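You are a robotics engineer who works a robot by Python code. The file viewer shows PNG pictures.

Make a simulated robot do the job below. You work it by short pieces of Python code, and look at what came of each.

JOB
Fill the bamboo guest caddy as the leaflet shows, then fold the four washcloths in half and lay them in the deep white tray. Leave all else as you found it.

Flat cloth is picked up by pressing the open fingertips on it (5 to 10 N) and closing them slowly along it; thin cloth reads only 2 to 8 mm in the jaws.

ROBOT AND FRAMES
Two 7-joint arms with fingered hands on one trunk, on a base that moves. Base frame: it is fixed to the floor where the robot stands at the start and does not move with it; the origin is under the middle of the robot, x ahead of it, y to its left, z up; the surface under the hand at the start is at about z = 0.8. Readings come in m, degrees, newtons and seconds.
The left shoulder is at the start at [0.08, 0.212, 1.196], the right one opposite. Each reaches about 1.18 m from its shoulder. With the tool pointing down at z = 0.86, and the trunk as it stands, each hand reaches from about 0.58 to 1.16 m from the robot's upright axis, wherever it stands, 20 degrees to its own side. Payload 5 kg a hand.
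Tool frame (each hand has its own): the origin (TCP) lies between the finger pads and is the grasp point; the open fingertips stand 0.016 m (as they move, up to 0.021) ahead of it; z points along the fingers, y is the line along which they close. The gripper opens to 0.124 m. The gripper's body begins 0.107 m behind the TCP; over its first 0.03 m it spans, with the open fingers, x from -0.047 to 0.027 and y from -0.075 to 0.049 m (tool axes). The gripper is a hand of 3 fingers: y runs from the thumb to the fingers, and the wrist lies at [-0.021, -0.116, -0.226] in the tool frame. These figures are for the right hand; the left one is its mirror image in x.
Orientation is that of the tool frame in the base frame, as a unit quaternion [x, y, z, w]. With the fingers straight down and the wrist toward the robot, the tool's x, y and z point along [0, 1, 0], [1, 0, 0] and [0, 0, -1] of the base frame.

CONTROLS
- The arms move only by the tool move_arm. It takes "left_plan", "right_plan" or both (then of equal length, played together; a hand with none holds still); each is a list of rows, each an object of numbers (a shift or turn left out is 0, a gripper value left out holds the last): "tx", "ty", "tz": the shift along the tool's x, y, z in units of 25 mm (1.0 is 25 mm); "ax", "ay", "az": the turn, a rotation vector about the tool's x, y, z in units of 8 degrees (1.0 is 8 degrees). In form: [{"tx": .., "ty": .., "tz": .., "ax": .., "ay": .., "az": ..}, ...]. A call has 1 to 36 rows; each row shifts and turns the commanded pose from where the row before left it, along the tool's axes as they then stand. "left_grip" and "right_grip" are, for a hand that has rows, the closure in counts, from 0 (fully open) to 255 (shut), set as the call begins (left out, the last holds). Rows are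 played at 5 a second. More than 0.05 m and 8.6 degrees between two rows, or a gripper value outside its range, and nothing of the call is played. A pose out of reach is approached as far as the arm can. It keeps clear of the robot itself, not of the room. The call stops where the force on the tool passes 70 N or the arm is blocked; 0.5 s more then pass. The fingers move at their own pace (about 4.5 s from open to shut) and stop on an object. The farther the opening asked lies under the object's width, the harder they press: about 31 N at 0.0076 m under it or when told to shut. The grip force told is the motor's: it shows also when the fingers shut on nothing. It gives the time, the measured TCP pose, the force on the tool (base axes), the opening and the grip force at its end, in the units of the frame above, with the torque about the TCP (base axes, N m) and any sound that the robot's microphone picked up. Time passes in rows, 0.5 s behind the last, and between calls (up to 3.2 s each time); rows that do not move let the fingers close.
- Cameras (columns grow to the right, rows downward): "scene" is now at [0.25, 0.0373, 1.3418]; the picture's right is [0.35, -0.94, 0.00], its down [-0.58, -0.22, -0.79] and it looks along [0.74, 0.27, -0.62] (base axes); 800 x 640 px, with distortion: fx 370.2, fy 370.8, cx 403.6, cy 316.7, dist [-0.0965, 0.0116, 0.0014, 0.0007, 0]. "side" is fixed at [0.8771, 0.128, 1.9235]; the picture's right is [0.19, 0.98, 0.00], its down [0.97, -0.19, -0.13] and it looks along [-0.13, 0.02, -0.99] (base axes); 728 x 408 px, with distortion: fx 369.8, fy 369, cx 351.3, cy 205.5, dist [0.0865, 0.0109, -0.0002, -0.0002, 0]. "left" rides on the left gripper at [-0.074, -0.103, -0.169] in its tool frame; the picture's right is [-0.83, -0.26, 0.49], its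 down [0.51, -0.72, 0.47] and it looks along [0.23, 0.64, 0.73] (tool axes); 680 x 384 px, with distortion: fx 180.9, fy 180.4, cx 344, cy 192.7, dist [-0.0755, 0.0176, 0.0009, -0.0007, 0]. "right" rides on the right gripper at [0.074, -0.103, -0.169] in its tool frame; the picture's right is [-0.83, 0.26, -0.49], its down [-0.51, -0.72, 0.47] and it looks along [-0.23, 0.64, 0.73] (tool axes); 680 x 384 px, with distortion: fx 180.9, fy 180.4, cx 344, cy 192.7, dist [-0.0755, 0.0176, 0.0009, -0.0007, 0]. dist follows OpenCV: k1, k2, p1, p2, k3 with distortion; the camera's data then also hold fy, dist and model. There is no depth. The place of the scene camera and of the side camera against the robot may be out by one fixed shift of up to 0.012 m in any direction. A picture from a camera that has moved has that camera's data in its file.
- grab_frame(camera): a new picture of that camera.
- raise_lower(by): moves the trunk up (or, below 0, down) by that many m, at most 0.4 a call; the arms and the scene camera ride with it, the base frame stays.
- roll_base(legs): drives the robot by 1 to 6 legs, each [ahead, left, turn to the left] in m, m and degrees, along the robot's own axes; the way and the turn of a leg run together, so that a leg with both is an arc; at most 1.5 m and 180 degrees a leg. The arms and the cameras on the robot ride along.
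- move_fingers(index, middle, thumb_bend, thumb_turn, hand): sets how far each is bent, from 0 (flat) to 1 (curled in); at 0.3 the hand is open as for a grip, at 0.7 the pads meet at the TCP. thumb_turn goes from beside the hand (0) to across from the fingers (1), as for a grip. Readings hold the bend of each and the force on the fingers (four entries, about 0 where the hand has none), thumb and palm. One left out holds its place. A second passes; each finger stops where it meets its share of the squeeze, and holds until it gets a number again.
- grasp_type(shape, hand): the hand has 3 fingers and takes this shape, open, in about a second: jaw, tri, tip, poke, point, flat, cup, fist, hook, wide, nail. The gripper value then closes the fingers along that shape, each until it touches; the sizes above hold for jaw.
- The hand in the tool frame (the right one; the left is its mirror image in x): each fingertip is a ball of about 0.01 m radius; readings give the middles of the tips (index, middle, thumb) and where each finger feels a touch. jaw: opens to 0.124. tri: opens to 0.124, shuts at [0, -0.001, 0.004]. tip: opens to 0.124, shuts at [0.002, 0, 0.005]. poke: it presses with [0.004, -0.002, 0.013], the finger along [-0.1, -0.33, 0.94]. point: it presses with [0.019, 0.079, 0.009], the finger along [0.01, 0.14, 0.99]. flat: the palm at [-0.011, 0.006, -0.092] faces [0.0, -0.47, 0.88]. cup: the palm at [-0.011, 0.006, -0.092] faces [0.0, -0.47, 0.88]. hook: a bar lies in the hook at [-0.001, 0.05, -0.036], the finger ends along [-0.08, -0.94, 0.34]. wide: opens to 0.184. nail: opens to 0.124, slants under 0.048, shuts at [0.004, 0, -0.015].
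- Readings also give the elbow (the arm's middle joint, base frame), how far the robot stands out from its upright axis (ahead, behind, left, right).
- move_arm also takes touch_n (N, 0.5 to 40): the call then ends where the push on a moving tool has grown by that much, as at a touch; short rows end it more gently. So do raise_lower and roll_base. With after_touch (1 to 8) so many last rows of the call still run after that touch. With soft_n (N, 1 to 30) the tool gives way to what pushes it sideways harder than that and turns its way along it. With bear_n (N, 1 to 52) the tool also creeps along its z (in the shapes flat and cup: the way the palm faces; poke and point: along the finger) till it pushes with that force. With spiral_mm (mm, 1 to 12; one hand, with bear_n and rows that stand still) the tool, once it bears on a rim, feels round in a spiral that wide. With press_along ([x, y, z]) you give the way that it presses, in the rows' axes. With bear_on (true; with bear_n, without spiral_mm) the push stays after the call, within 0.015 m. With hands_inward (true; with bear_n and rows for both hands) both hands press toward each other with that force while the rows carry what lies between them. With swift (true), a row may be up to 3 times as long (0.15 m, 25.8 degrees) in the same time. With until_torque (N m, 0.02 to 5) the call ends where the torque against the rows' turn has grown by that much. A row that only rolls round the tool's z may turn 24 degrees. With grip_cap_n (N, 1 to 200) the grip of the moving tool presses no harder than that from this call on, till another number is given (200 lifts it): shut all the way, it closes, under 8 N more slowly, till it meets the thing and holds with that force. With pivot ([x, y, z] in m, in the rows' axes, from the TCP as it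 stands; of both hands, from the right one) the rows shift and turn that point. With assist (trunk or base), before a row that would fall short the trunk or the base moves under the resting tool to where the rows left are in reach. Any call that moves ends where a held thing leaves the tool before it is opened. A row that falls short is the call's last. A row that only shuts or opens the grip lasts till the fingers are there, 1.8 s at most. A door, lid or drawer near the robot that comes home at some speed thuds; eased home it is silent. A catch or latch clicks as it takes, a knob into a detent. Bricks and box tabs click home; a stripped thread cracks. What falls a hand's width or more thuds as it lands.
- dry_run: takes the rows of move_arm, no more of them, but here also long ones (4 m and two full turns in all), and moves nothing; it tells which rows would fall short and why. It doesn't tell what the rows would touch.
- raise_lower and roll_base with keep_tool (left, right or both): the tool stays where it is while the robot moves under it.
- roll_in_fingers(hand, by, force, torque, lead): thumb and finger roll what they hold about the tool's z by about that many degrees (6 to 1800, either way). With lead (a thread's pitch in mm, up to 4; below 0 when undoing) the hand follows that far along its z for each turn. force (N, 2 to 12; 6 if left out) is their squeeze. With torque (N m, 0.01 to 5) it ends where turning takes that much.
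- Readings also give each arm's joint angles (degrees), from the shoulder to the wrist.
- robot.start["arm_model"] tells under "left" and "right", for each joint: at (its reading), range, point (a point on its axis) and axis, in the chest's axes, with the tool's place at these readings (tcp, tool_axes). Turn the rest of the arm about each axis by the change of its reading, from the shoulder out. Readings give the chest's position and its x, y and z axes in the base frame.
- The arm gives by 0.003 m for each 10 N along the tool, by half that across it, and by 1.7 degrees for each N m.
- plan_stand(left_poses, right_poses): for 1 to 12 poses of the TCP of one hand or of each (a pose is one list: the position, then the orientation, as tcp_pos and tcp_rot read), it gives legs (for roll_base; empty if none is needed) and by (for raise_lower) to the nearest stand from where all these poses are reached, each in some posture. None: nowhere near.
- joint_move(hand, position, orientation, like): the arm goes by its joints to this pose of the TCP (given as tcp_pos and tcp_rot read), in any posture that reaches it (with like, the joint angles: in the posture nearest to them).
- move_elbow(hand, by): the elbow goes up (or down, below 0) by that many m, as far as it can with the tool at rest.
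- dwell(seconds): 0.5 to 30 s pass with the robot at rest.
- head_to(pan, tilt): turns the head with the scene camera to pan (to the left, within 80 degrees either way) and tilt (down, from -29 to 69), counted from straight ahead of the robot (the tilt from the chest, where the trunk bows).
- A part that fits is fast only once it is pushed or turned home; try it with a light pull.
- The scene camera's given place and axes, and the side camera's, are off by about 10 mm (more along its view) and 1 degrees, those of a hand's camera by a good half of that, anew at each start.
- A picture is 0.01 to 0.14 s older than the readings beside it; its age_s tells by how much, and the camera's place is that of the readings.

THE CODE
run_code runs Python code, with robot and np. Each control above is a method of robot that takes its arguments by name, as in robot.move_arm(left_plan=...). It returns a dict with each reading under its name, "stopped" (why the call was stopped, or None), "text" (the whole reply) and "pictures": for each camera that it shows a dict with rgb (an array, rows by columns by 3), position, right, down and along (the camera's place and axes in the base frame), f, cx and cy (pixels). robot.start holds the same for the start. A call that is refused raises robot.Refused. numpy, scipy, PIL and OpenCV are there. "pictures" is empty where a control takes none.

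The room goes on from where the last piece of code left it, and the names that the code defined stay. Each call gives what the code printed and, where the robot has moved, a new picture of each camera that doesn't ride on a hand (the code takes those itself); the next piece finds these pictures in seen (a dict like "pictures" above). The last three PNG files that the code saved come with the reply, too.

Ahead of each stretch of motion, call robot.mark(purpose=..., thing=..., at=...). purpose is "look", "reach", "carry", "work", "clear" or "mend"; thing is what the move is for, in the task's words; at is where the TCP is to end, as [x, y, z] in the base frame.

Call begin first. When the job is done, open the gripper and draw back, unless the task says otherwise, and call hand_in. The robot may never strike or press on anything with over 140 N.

Request:
begin()

```text
The code runs in /workdir/runs/start0.
time: 0.0
left_tcp_pos: [0.4118, 0.4974, 0.9535]
left_tcp_rot: [0.709, 0.705, 0.0, -0.002]
left_force: [0.0, 0.0, 0.0]
left_wrist_torque: [0.0, 0.0, 0.0]
left_width: 0.1235
left_grasp_force: 0.1
left_shape: jaw
left_bend: [0.3, 0.3, 0.3, 0.97]
left_finger forces: [0.1, 0.1, 0.1, 0.0, 0.0, 0.0]
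left_fingertips: [[-0.0087, 0.0715, 0.004], [0.0163, 0.0709, 0.0047], [-0.0002, -0.0722, 0.0022]]
left_joint angles: [-6.9, 49.7, 57.7, 141.0, 68.0, -85.8, 14.1]
left_elbow: [-0.0781, 0.5959, 0.956]
right_tcp_pos: [0.6945, 0.1221, 0.9337]
right_tcp_rot: [0.704, 0.71, 0.001, 0.001]
right_force: [0.0, 0.0, 0.0]
right_wrist_torque: [0.0, 0.0, 0.0]
right_width: 0.1238
right_grasp_force: 0.1
right_shape: jaw
right_bend: [0.3, 0.3, 0.3, 0.97]
right_finger forces: [0.0, 0.1, 0.0, 0.0, 0.1, 0.0]
right_fingertips: [[0.0083, 0.0707, 0.0037], [-0.0162, 0.0724, 0.0046], [-0.0001, -0.0721, 0.002]]
right_joint angles: [105.7, 19.1, -78.9, 109.8, 41.5, -96.9, 82.0]
right_elbow: [0.5311, -0.335, 1.0859]
trunk travel left (down, up): [-0.391, 0.173]
robot x, y, heading: [0.0004, -0.0041, -0.2]
stands out: [0.79, 0.27, 0.68, 0.41]
chest position: [0.0627, -0.0, 1.2062]
chest axes: [[0.8635, -0.0001, -0.5043], [0.0001, 1.0, 0.0], [0.5043, 0.0, 0.8635]]
head pan, tilt: [20.3, 38.3]
at 0 s; pictures: scene, side
```

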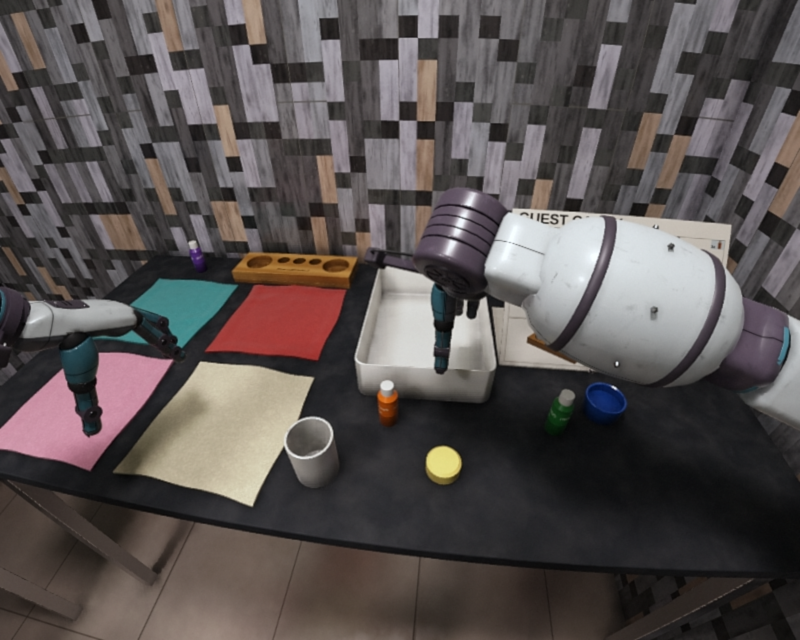

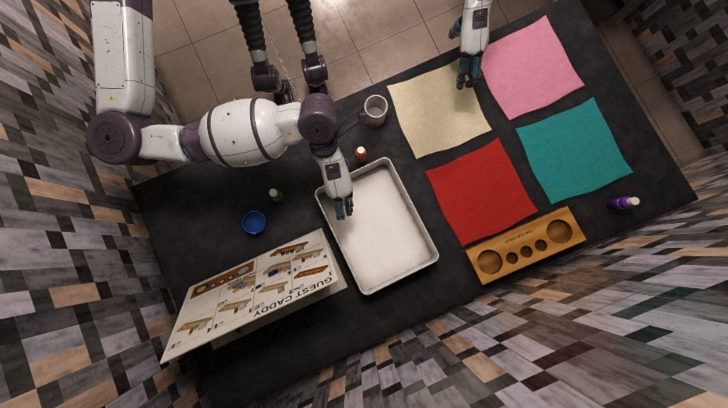

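```python
import numpy as np, cv2, json
from PIL import Image
print(robot.start.keys())
for k,v in robot.start.items():
    if k not in('pictures','text'): print(k, v)
P={}
for c in ['scene','side','left','right']:
    r=robot.grab_frame(camera=c)
    p=r['pictures'][c]; P[c]=p
    print(c,{k:v for k,v in p.items() if k!='rgb'})
def save(p,name,box=None,s=1):
    im=Image.fromarray(p['rgb'] if isinstance(p,dict) else p)
    if box: im=im.crop(box)
    if s!=1: im=im.resize((int(im.width*s),int(im.height*s)),Image.LANCZOS)
    im.save(name)
save(P['left'],'l.png',s=2);save(P['right'],'r.png',s=2)
im=Image.fromarray(P['side']['rgb']).crop((150,215,360,370)).rotate(160,expand=True,resample=Image.BICUBIC)
save(np.array(Image.fromarray(P['side']['rgb']).crop((150,215,360,370)).resize((1260,930),Image.LANCZOS).rotate(160,expand=True,resample=Image.BICUBIC)),'leaf.png')
```

```text
dict_keys(['stopped', 'text', 'time', 'left_tcp_pos', 'left_tcp_rot', 'left_force', 'left_wrist_torque', 'left_width', 'left_grasp_force', 'left_shape', 'left_bend', 'left_finger forces', 'left_fingertips', 'left_joint angles', 'left_elbow', 'right_tcp_pos', 'right_tcp_rot', 'right_force', 'right_wrist_torque', 'right_width', 'right_grasp_force', 'right_shape', 'right_bend', 'right_finger forces', 'right_fingertips', 'right_joint angles', 'right_elbow', 'trunk travel left (down, up)', 'robot x, y, heading', 'stands out', 'chest position', 'chest axes', 'head pan, tilt', 'pictures', 'arm_model'])
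stopped None
time 0.0
left_tcp_pos [0.4118, 0.4974, 0.9535]
left_tcp_rot [0.709, 0.705, 0.0, -0.002]
left_force [0.0, 0.0, 0.0]
left_wrist_torque [0.0, 0.0, 0.0]
left_width 0.1235
left_grasp_force 0.1
left_shape jaw
left_bend [0.3, 0.3, 0.3, 0.97]
left_finger forces [0.1, 0.1, 0.1, 0.0, 0.0, 0.0]
left_fingertips [[-0.0087, 0.0715, 0.004], [0.0163, 0.0709, 0.0047], [-0.0002, -0.0722, 0.0022]]
left_joint angles [-6.9, 49.7, 57.7, 141.0, 68.0, -85.8, 14.1]
left_elbow [-0.0781, 0.5959, 0.956]
right_tcp_pos [0.6945, 0.1221, 0.9337]
right_tcp_rot [0.704, 0.71, 0.001, 0.001]
right_force [0.0, 0.0, 0.0]
right_wrist_torque [0.0, 0.0, 0.0]
right_width 0.1238
right_grasp_force 0.1
right_shape jaw
right_bend [0.3, 0.3, 0.3, 0.97]
right_finger forces [0.0, 0.1, 0.0, 0.0, 0.1, 0.0]
right_fingertips [[0.0083, 0.0707, 0.0037], [-0.0162, 0.0724, 0.0046], [-0.0001, -0.0721, 0.002]]
right_joint angles [105.7, 19.1, -78.9, 109.8, 41.5, -96.9, 82.0]
right_elbow [0.5311, -0.335, 1.0859]
trunk travel left (down, up) [-0.391, 0.173]
robot x, y, heading [0.0004, -0.0041, -0.2]
stands out [0.79, 0.27, 0.68, 0.41]
chest position [0.0627, -0.0, 1.2062]
chest axes [[0.8635, -0.0001, -0.5043], [0.0001, 1.0, 0.0], [0.5043, 0.0, 0.8635]]
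head pan, tilt [20.3, 38.3]
arm_model {'left': {'at': [-6.91, 49.67, 57.65, 141.04, 68.03, -85.81, 14.09], 'range': [[-66.0, 170.0], [-23.0, 147.0], [-147.0, 147.0], [2.0, 144.0], [-164.0, 164.0], [-115.0, 115.0], [-172.0, 172.0]], 'point': [[0.02, 0.128, 0.0], [0.02, 0.2117, 0.0], [0.0088, 0.3211, -0.0922], [0.0046, 0.5961, -0.2867], [0.0825, 0.5934, -0.1635], [0.2156, 0.5186, 0.0951], [0.2662, 0.5185, 0.0737]], 'axis': [[0.0, -1.0, 0.0], [0.9927, 0.0, -0.1203], [0.0779, -0.7623, 0.6425], [0.7896, -0.3463, -0.5066], [-0.4432, 0.249, -0.8611], [-0.0982, -0.9683, -0.2295], [-0.921, 0.0011, 0.3895]], 'slides': [False, False, False, False, False, False, False], 'tcp': [0.4287, 0.4972, -0.0421], 'tool_axes': [[0.0035, 1.0, 0.0054], [0.8653, -0.0057, 0.5012], [0.5012, 0.0029, -0.8653]]}, 'right': {'at': [105.75, 19.07, -78.92, 109.77, 41.55, -96.94, 82.0], 'range': [[-66.0, 170.0], [-23.0, 147.0], [-147.0, 147.0], [2.0, 144.0], [-164.0, 164.0], [-115.0, 115.0], [-172.0, 172.0]], 'point': [[0.02, -0.1279, 0.0], [0.02, -0.2117, 0.0], [0.1505, -0.2586, 0.0368], [0.4644, -0.3347, 0.1325], [0.4889, -0.1955, 0.1684], [0.4689, 0.0997, 0.2192], [0.5197, 0.1, 0.1981]], 'axis': [[0.0, -1.0, 0.0], [0.2714, 0.0, -0.9625], [0.9096, -0.3267, 0.2565], [-0.3268, -0.1817, 0.9275], [-0.0664, 0.9833, 0.1692], [0.3807, -0.1318, 0.9153], [0.9236, 0.0055, -0.3833]], 'slides': [False, False, False, False, False, False, False], 'tcp': [0.6829, 0.1221, 0.0834], 'tool_axes': [[-0.0079, 1.0, -0.0047], [0.8619, 0.0092, 0.5069], [0.5069, -0.0001, -0.862]]}}
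scene {'position': array([0.25  , 0.0373, 1.3418]), 'right': array([ 0.3474, -0.9377,  0.    ]), 'down': array([-0.5808, -0.2151, -0.7851]), 'along': array([ 0.7362,  0.2727, -0.6194]), 'f': 370.2, 'cx': 403.6, 'cy': 316.7, 'fy': 370.8, 'dist': array([-0.0965,  0.0116,  0.0014,  0.0007,  0.    ]), 'model': 'radial', 'age_s': 0.025}
side {'position': array([0.8771, 0.128 , 1.9235]), 'right': array([0.1905, 0.9817, 0.    ]), 'down': array([ 0.9734, -0.1889, -0.1296]), 'along': array([-0.1272,  0.0247, -0.9916]), 'f': 369.8, 'cx': 351.3, 'cy': 205.5, 'fy': 369.0, 'dist': array([ 0.0865,  0.0109, -0.0002, -0.0002,  0.    ]), 'model': 'radial', 'age_s': 0.101}
left {'position': array([0.3079, 0.4236, 1.1231]), 'right': array([-0.2686, -0.8272, -0.4937]), 'down': array([-0.7215,  0.5123, -0.4658]), 'along': array([ 0.6382,  0.2311, -0.7343]), 'f': 180.9, 'cx': 344.0, 'cy': 192.7, 'fy': 180.4, 'dist': array([-0.0755,  0.0176,  0.0009, -0.0007,  0.    ]), 'model': 'radial', 'age_s': 0.041}
right {'position': array([0.5904, 0.1948, 1.1016]), 'right': array([ 0.2692, -0.8277,  0.4924]), 'down': array([-0.716 , -0.5139, -0.4725]), 'along': array([ 0.6441, -0.2253, -0.7309]), 'f': 180.9, 'cx': 344.0, 'cy': 192.7, 'fy': 180.4, 'dist': array([-0.0755,  0.0176,  0.0009, -0.0007,  0.    ]), 'model': 'radial', 'age_s': 0.031}
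at 0 s; pictures: l.png, r.png, leaf.png
```

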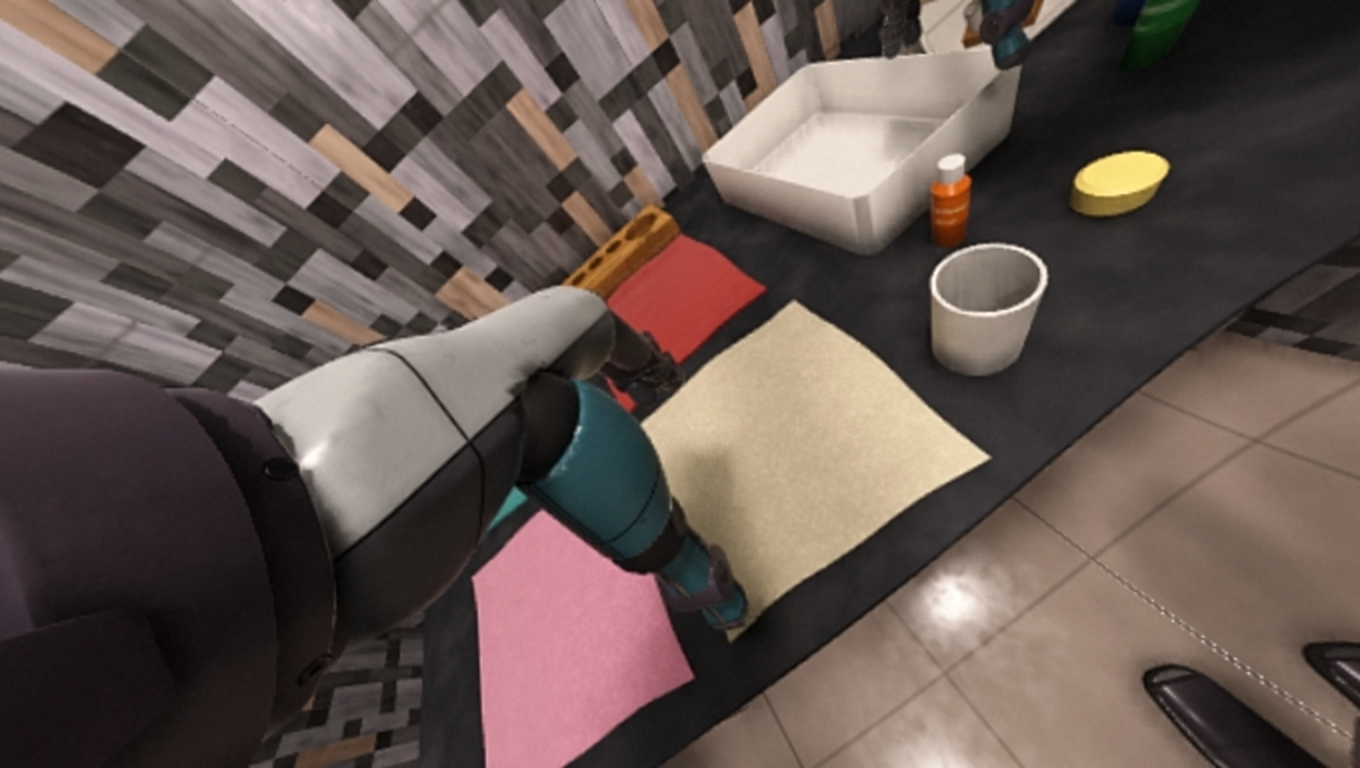

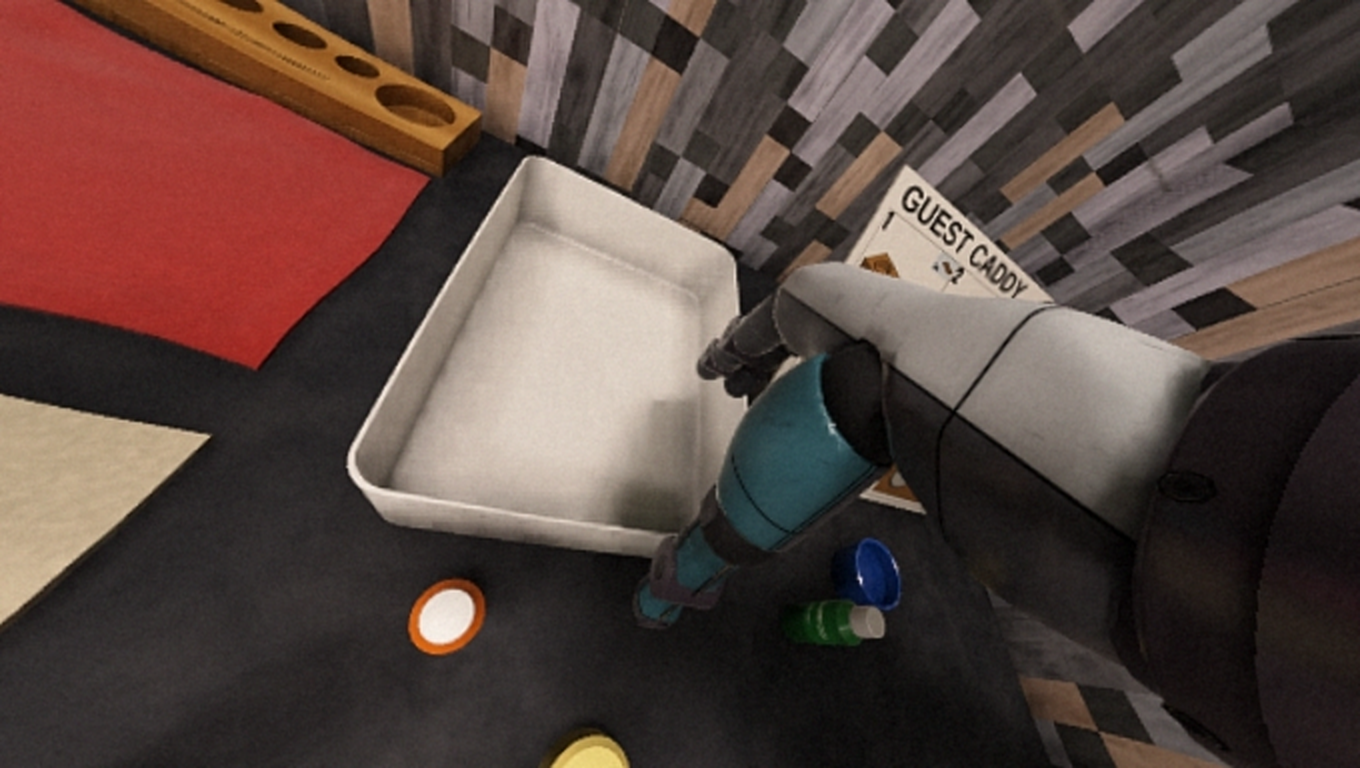

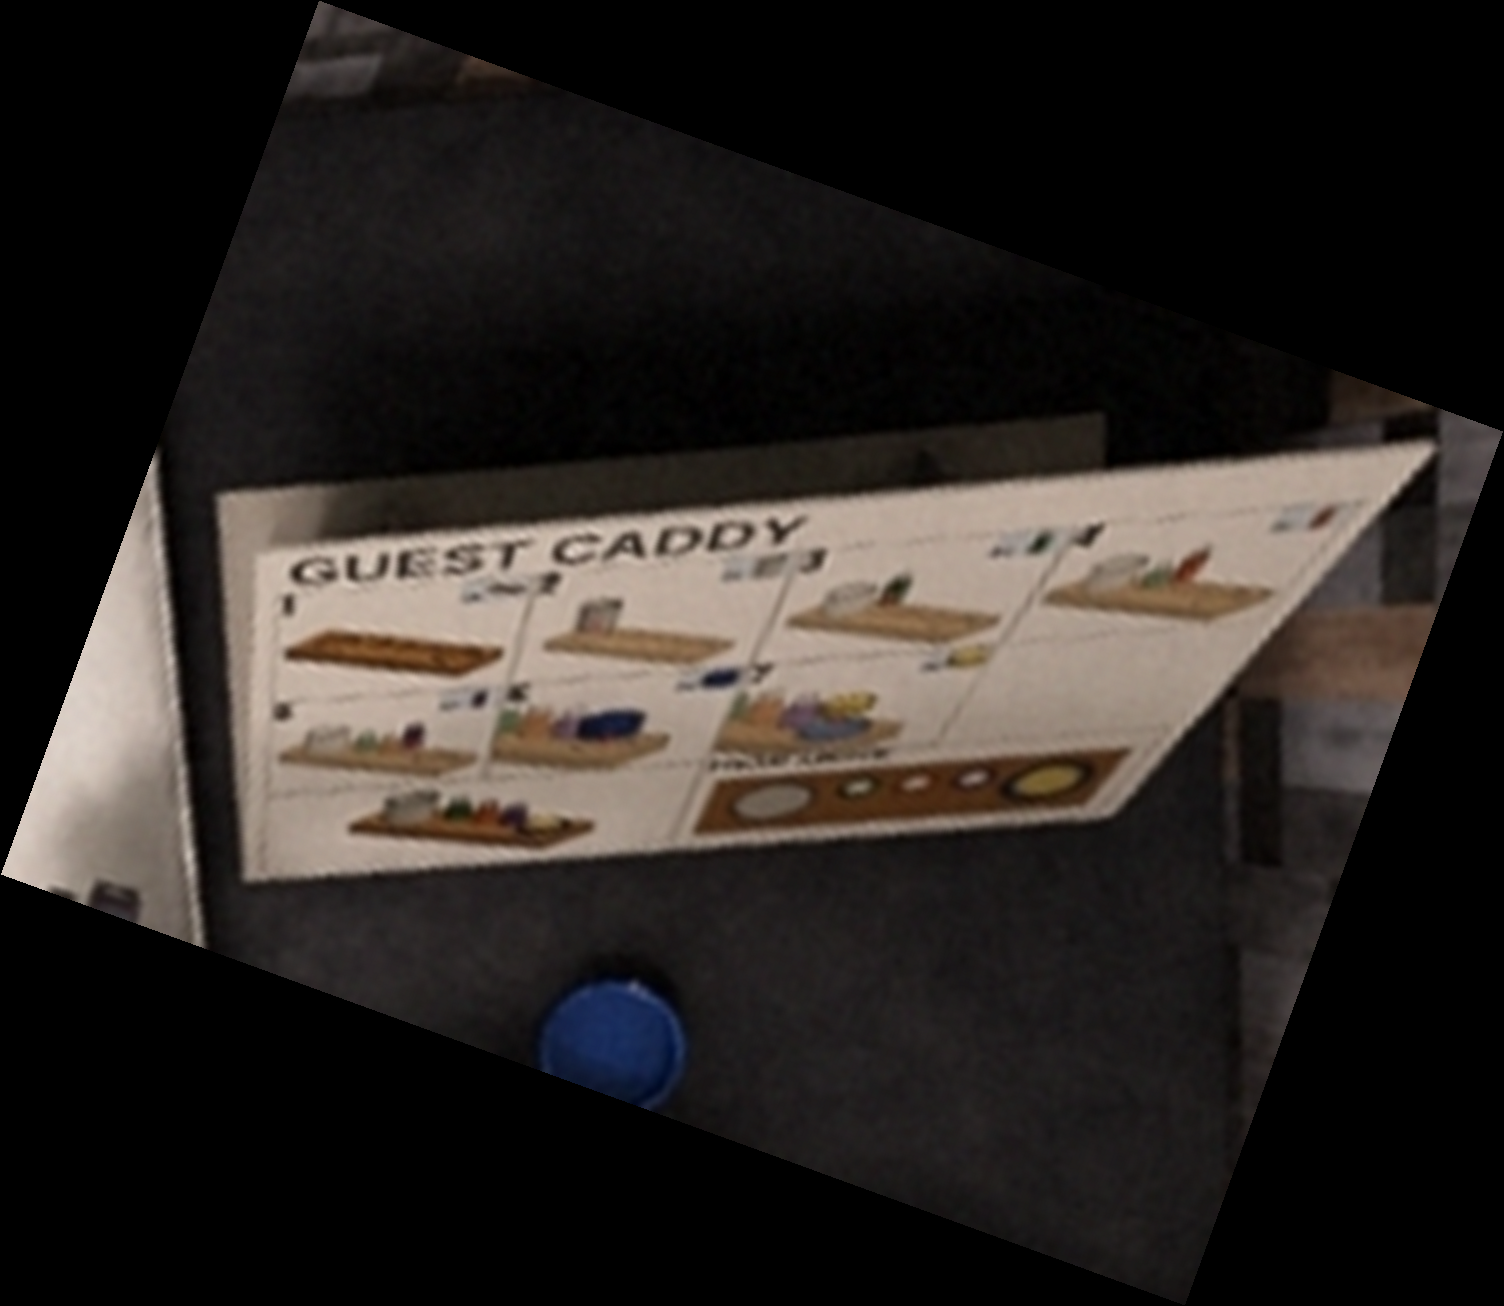

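```python
import time
from scipy.spatial.transform import Rotation as Rot
def grab(c,n=6):
    acc=0
    for i in range(n):
        p=robot.grab_frame(camera=c)['pictures'][c]; acc=acc+p['rgb'].astype(float)
    p=dict(p); p['rgb']=np.clip(acc/n+.5,0,255).astype(np.uint8); return p
def Kmat(p): return np.array([[p['f'],0,p['cx']],[0,p['fy'],p['cy']],[0,0,1.]])
def Rc(p):
    M=np.array([p['right'],p['down'],p['along']]); u,_,vt=np.linalg.svd(M); return u@vt
def proj(p,X):
    X=np.asarray(X,float); sh=X.shape
    Y=(X.reshape(-1,3)-p['position'])@Rc(p).T
    x=Y[:,0]/Y[:,2]; y=Y[:,1]/Y[:,2]; k1,k2,p1,p2,k3=p['dist']; r2=x*x+y*y
    d=1+k1*r2+k2*r2*r2+k3*r2**3
    xd=x*d+2*p1*x*y+p2*(r2+2*x*x); yd=y*d+p1*(r2+2*y*y)+2*p2*x*y
    o=np.stack([p['f']*xd+p['cx'],p['fy']*yd+p['cy']],-1); o[Y[:,2]<=0]=-1e4
    return o.reshape(sh[:-1]+(2,))
def ray(p,uv):
    q=cv2.undistortPointsIter(np.array(uv,float).reshape(-1,1,2),Kmat(p),np.array(p['dist']),None,None,(3,100,1e-10)).reshape(-1,2)
    d=np.c_[q,np.ones(len(q))]@Rc(p); d/=np.linalg.norm(d,axis=1)[:,None]
    return d if np.ndim(uv)>1 else d[0]
def onz(p,uv,z):
    d=ray(p,uv); t=(z-p['position'][2])/d[...,2]
    return p['position']+d*np.asarray(t)[...,None]
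def tri(*obs):
    A=np.zeros((3,3));b=np.zeros(3)
    for p,uv in obs:
        d=ray(p,uv);M=np.eye(3)-np.outer(d,d);A+=M;b+=M@p['position']
    X=np.linalg.solve(A,b)
    return X,[round(float(np.linalg.norm(np.cross(X-p['position'],ray(p,uv)))),4) for p,uv in obs]
def crop(p,box,s,name=None,grid=10,gamma=1):
    rgb=p['rgb'] if isinstance(p,dict) else p
    x0,y0,x1,y1=box
    im=cv2.resize(rgb[y0:y1,x0:x1],None,fx=s,fy=s,interpolation=cv2.INTER_CUBIC)
    if gamma!=1: im=(255*(im/255.)**gamma).astype(np.uint8)
    im=np.ascontiguousarray(im)
    if grid:
        for x in range((x0+grid-1)//grid*grid,x1,grid):
            u=int((x-x0+.5)*s); cv2.line(im,(u,0),(u,8),(255,255,0),1); cv2.putText(im,str(x),(u-12,20),0,.38,(255,255,0),1)
        for y in range((y0+grid-1)//grid*grid,y1,grid):
            v=int((y-y0+.5)*s); cv2.line(im,(0,v),(8,v),(255,255,0),1); cv2.putText(im,str(y),(10,v+4),0,.38,(255,255,0),1)
    if name: Image.fromarray(im).save(name)
    return im
P0={c:grab(c,12) for c in ['scene','side','left','right']}
crop(P0['side'],(350,0,700,300),4,'a.png',20,.8)
crop(P0['scene'],(0,220,400,520),3.5,'b.png',20,.8)
src=np.float32([[342.5,288.5],[160.5,362.5],[189.5,287.5],[321.5,228]])
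H=cv2.getPerspectiveTransform(src,np.float32([[20,20],[1380,20],[1380,980],[20,980]]))
Image.fromarray(cv2.warpPerspective(P0['side']['rgb'],H,(1400,1000),flags=cv2.INTER_LANCZOS4)).save('c.png')
```

```text
at 0 s; pictures: a.png, b.png, c.png
```

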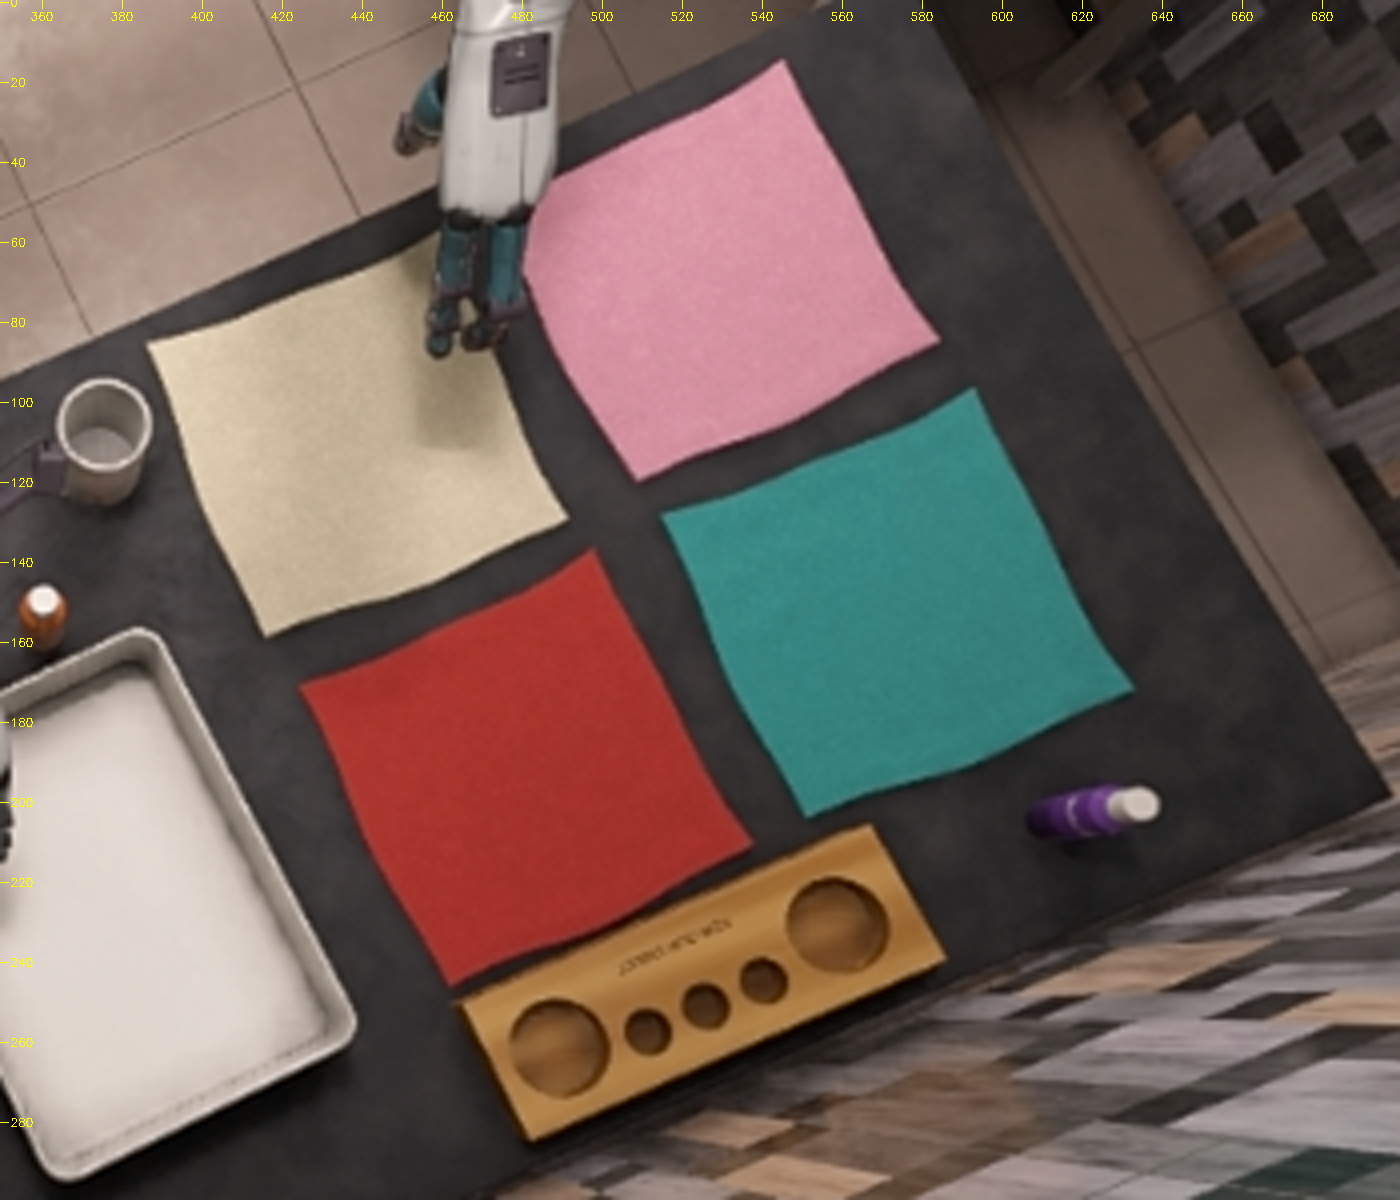

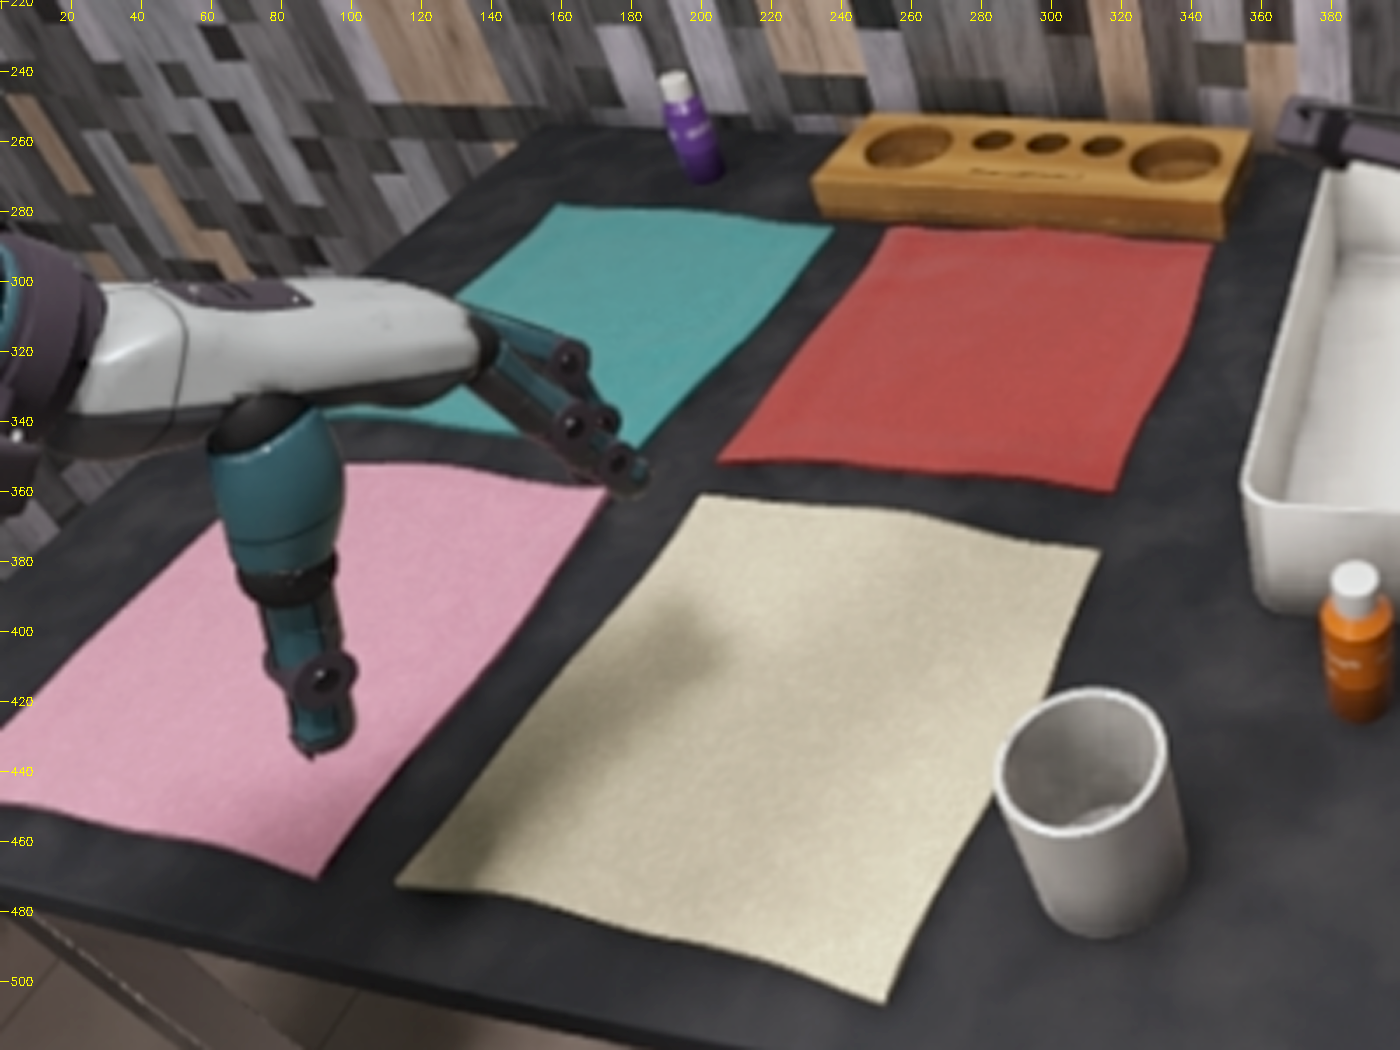

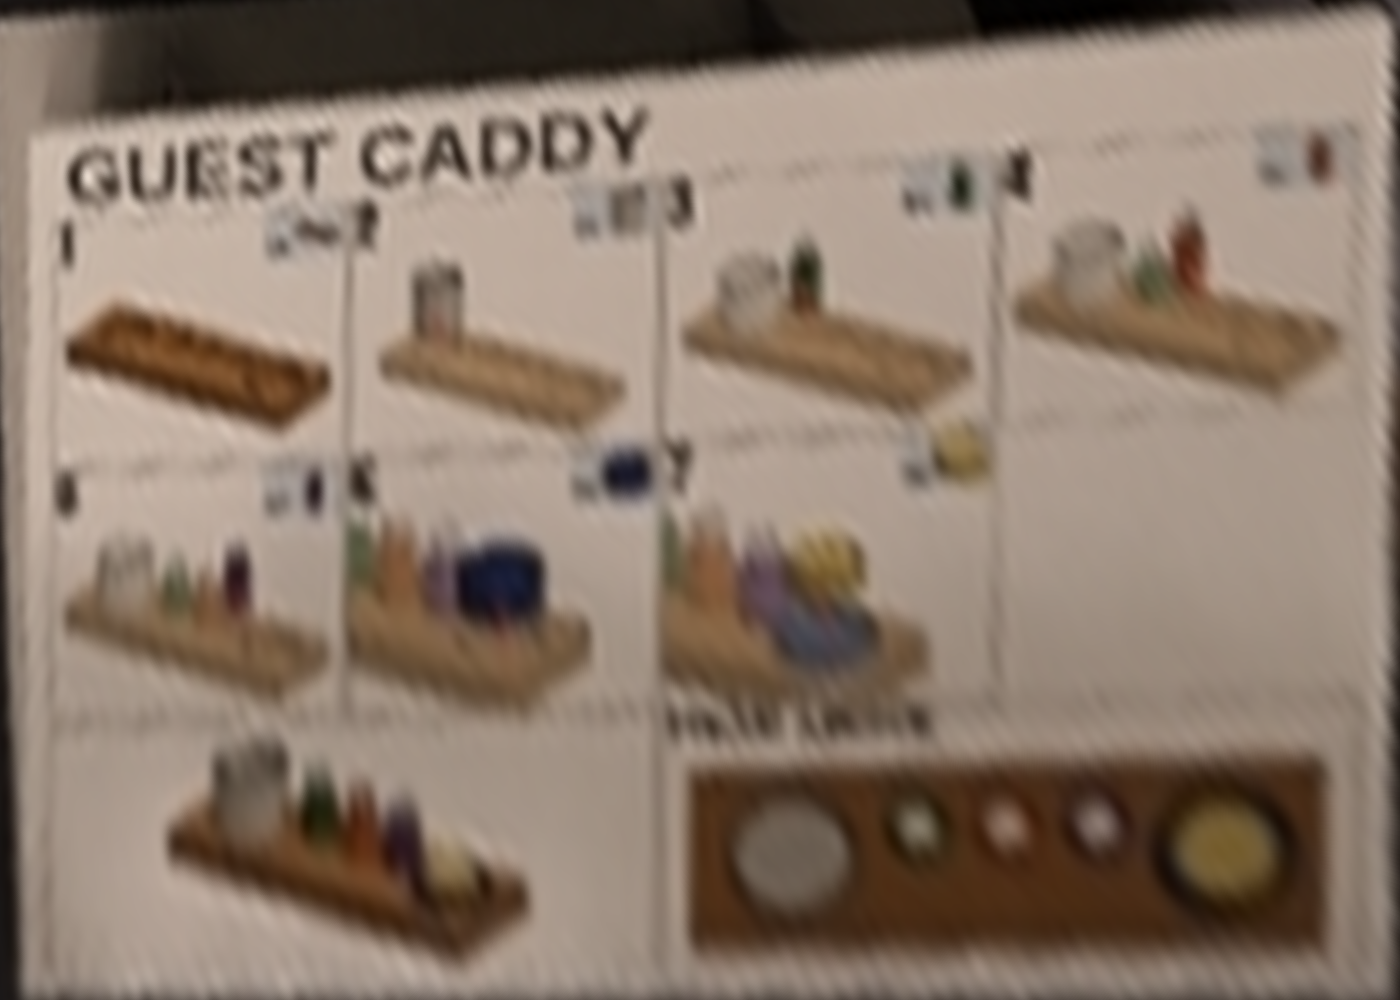

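```python
from scipy.optimize import least_squares
def cv(box0,s,d): return {k:(box0[0]+v[0]/s-.5,box0[1]+v[1]/s-.5) for k,v in d.items()}
OBS=[]
o_side=cv((350,0),4,dict(yNR=(147,343),yFR=(265,637),yFL=(570,519),pNL=(783,58),pFL=(941,341),pFR=(638,482),tNR=(662,514),tNL=(976,387),tFL=(1135,689),tFR=(806,818),rNR=(299,687),rNL=(594,547),rFL=(755,846),rFR=(452,987),cNR=(462,1003),cNL=(871,824),cFL=(946,959),cFR=(531,1141),h5=(559,1048),h4=(647,1031),h3=(705,1005),h2=(764,980),h1=(837,924),purple=(1139,804),cup=(104,424),orange=(43,599)))
o_scene=cv((0,220),3.5,dict(yNR=(886,1004),yFR=(1101,549),yFL=(701,494),yNL=(394,883),pNR=(317,880),tFL=(557,204),tFR=(834,227),rNR=(1114,491),rNL=(717,461),rFL=(888,227),rFR=(1214,244),cNL=(811,180),cFL=(866,115),cFR=(1252,130),h1=(908,146),h2=(993,140),h3=(1048,143),h4=(1103,146),h5=(1175,160),purple=(674,77),cup=(1081,762),orange=(1355,577)))
o_left=cv((0,0),2,dict(yNR=(990,457),yFR=(795,300),yNL=(728,642),rNR=(766,288),pNR=(694,678),cup=(988,280),orange=(952,162)))
o_right=cv((0,0),2,dict(yFR=(211,435),rNR=(257,369),rFR=(431,177),h5=(414,105),h4=(357,66),h3=(299,36),orange=(446,616),cFR=(481,113)))
for k in o_side:
    if k in o_scene: print(k,*tri((P0['side'],o_side[k]),(P0['scene'],o_scene[k])))
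for k in o_left:
    print('L',k,*tri((P0['left'],o_left[k]),(P0['scene'],o_scene[k])))
for k in o_right:
    print('R',k,*tri((P0['right'],o_right[k]),(P0['scene'],o_scene[k])))
crop(P0['side'],(220,80,450,310),5,'a.png',20,.8)
crop(P0['scene'],(340,240,660,500),4,'b.png',20,.8)
a=crop(P0['left'],(330,0,620,220),4,None,20,.8); Image.fromarray(a).save('c.png')
```

```text
yNR [0.38836564 0.32746433 0.81699072] [0.0081, 0.0081]
yFR [0.63546099 0.36825272 0.82398286] [0.007, 0.007]
yFL [0.59062895 0.61507839 0.81909047] [0.0062, 0.0062]
tFL [0.79732306 0.97180951 0.82085574] [0.0048, 0.0048]
tFR [0.84554381 0.72654237 0.82194816] [0.0049, 0.0049]
rNR [0.67797597 0.38548546 0.82241317] [0.007, 0.007]
rNL [0.61587414 0.62692451 0.81936975] [0.0067, 0.0067]
rFL [0.8587283  0.68585862 0.82262761] [0.0048, 0.0048]
rFR [0.91896115 0.4453899  0.82449328] [0.007, 0.007]
cNL [0.85945671 0.75221256 0.85016029] [0.0057, 0.0057]
cFL [0.95979446 0.77944428 0.84774419] [0.003, 0.003]
cFR [1.03140432 0.46616041 0.85390697] [0.0056, 0.0056]
h5 [0.97290783 0.50153765 0.85253908] [0.0055, 0.0055]
h4 [0.9724723  0.56374862 0.8529413 ] [0.0055, 0.0055]
h3 [0.96224106 0.60694723 0.85304593] [0.0058, 0.0058]
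h2 [0.95264342 0.65107976 0.8526294 ] [0.0056, 0.0056]
h1 [0.92365563 0.71022671 0.85201952] [0.0054, 0.0054]
purple [0.87895425 0.8876488  0.90536469] [0.0047, 0.0047]
cup [0.47700303 0.27029745 0.89899619] [0.0074, 0.0074]
orange [0.59683689 0.2013523  0.90955191] [0.0074, 0.0074]
L yNR [0.38273433 0.32445613 0.80626477] [0.0108, 0.0108]
L yFR [0.63592282 0.36654031 0.80069818] [0.0148, 0.0148]
L yNL [0.33574696 0.55761051 0.82494833] [0.0072, 0.0072]
L rNR [0.68316418 0.38528578 0.79740677] [0.0131, 0.0131]
L pNR [0.32102837 0.58999228 0.82925437] [0.0069, 0.0069]
L cup [0.47202314 0.26666421 0.88246173] [0.0135, 0.0135]
L orange [0.5978812  0.19622607 0.88540634] [0.0154, 0.0154]
R yFR [0.61630206 0.34330669 0.85081339] [0.0007, 0.0007]
R rNR [0.65240714 0.35627589 0.85412337] [0.0007, 0.0007]
R rFR [0.79593768 0.36271541 0.91612885] [0.0035, 0.0035]
R h5 [0.86311465 0.42718111 0.91644142] [0.0086, 0.0086]
R h4 [0.89551119 0.50429167 0.89416475] [0.0089, 0.0089]
R h3 [0.89219375 0.5474188  0.88926752] [0.0096, 0.0096]
R orange [0.58822945 0.19359105 0.91976278] [0.0036, 0.0036]
R cFR [0.89365273 0.3894351  0.92738595] [0.0105, 0.0105]
at 0 s; pictures: a.png, b.png, c.png
```

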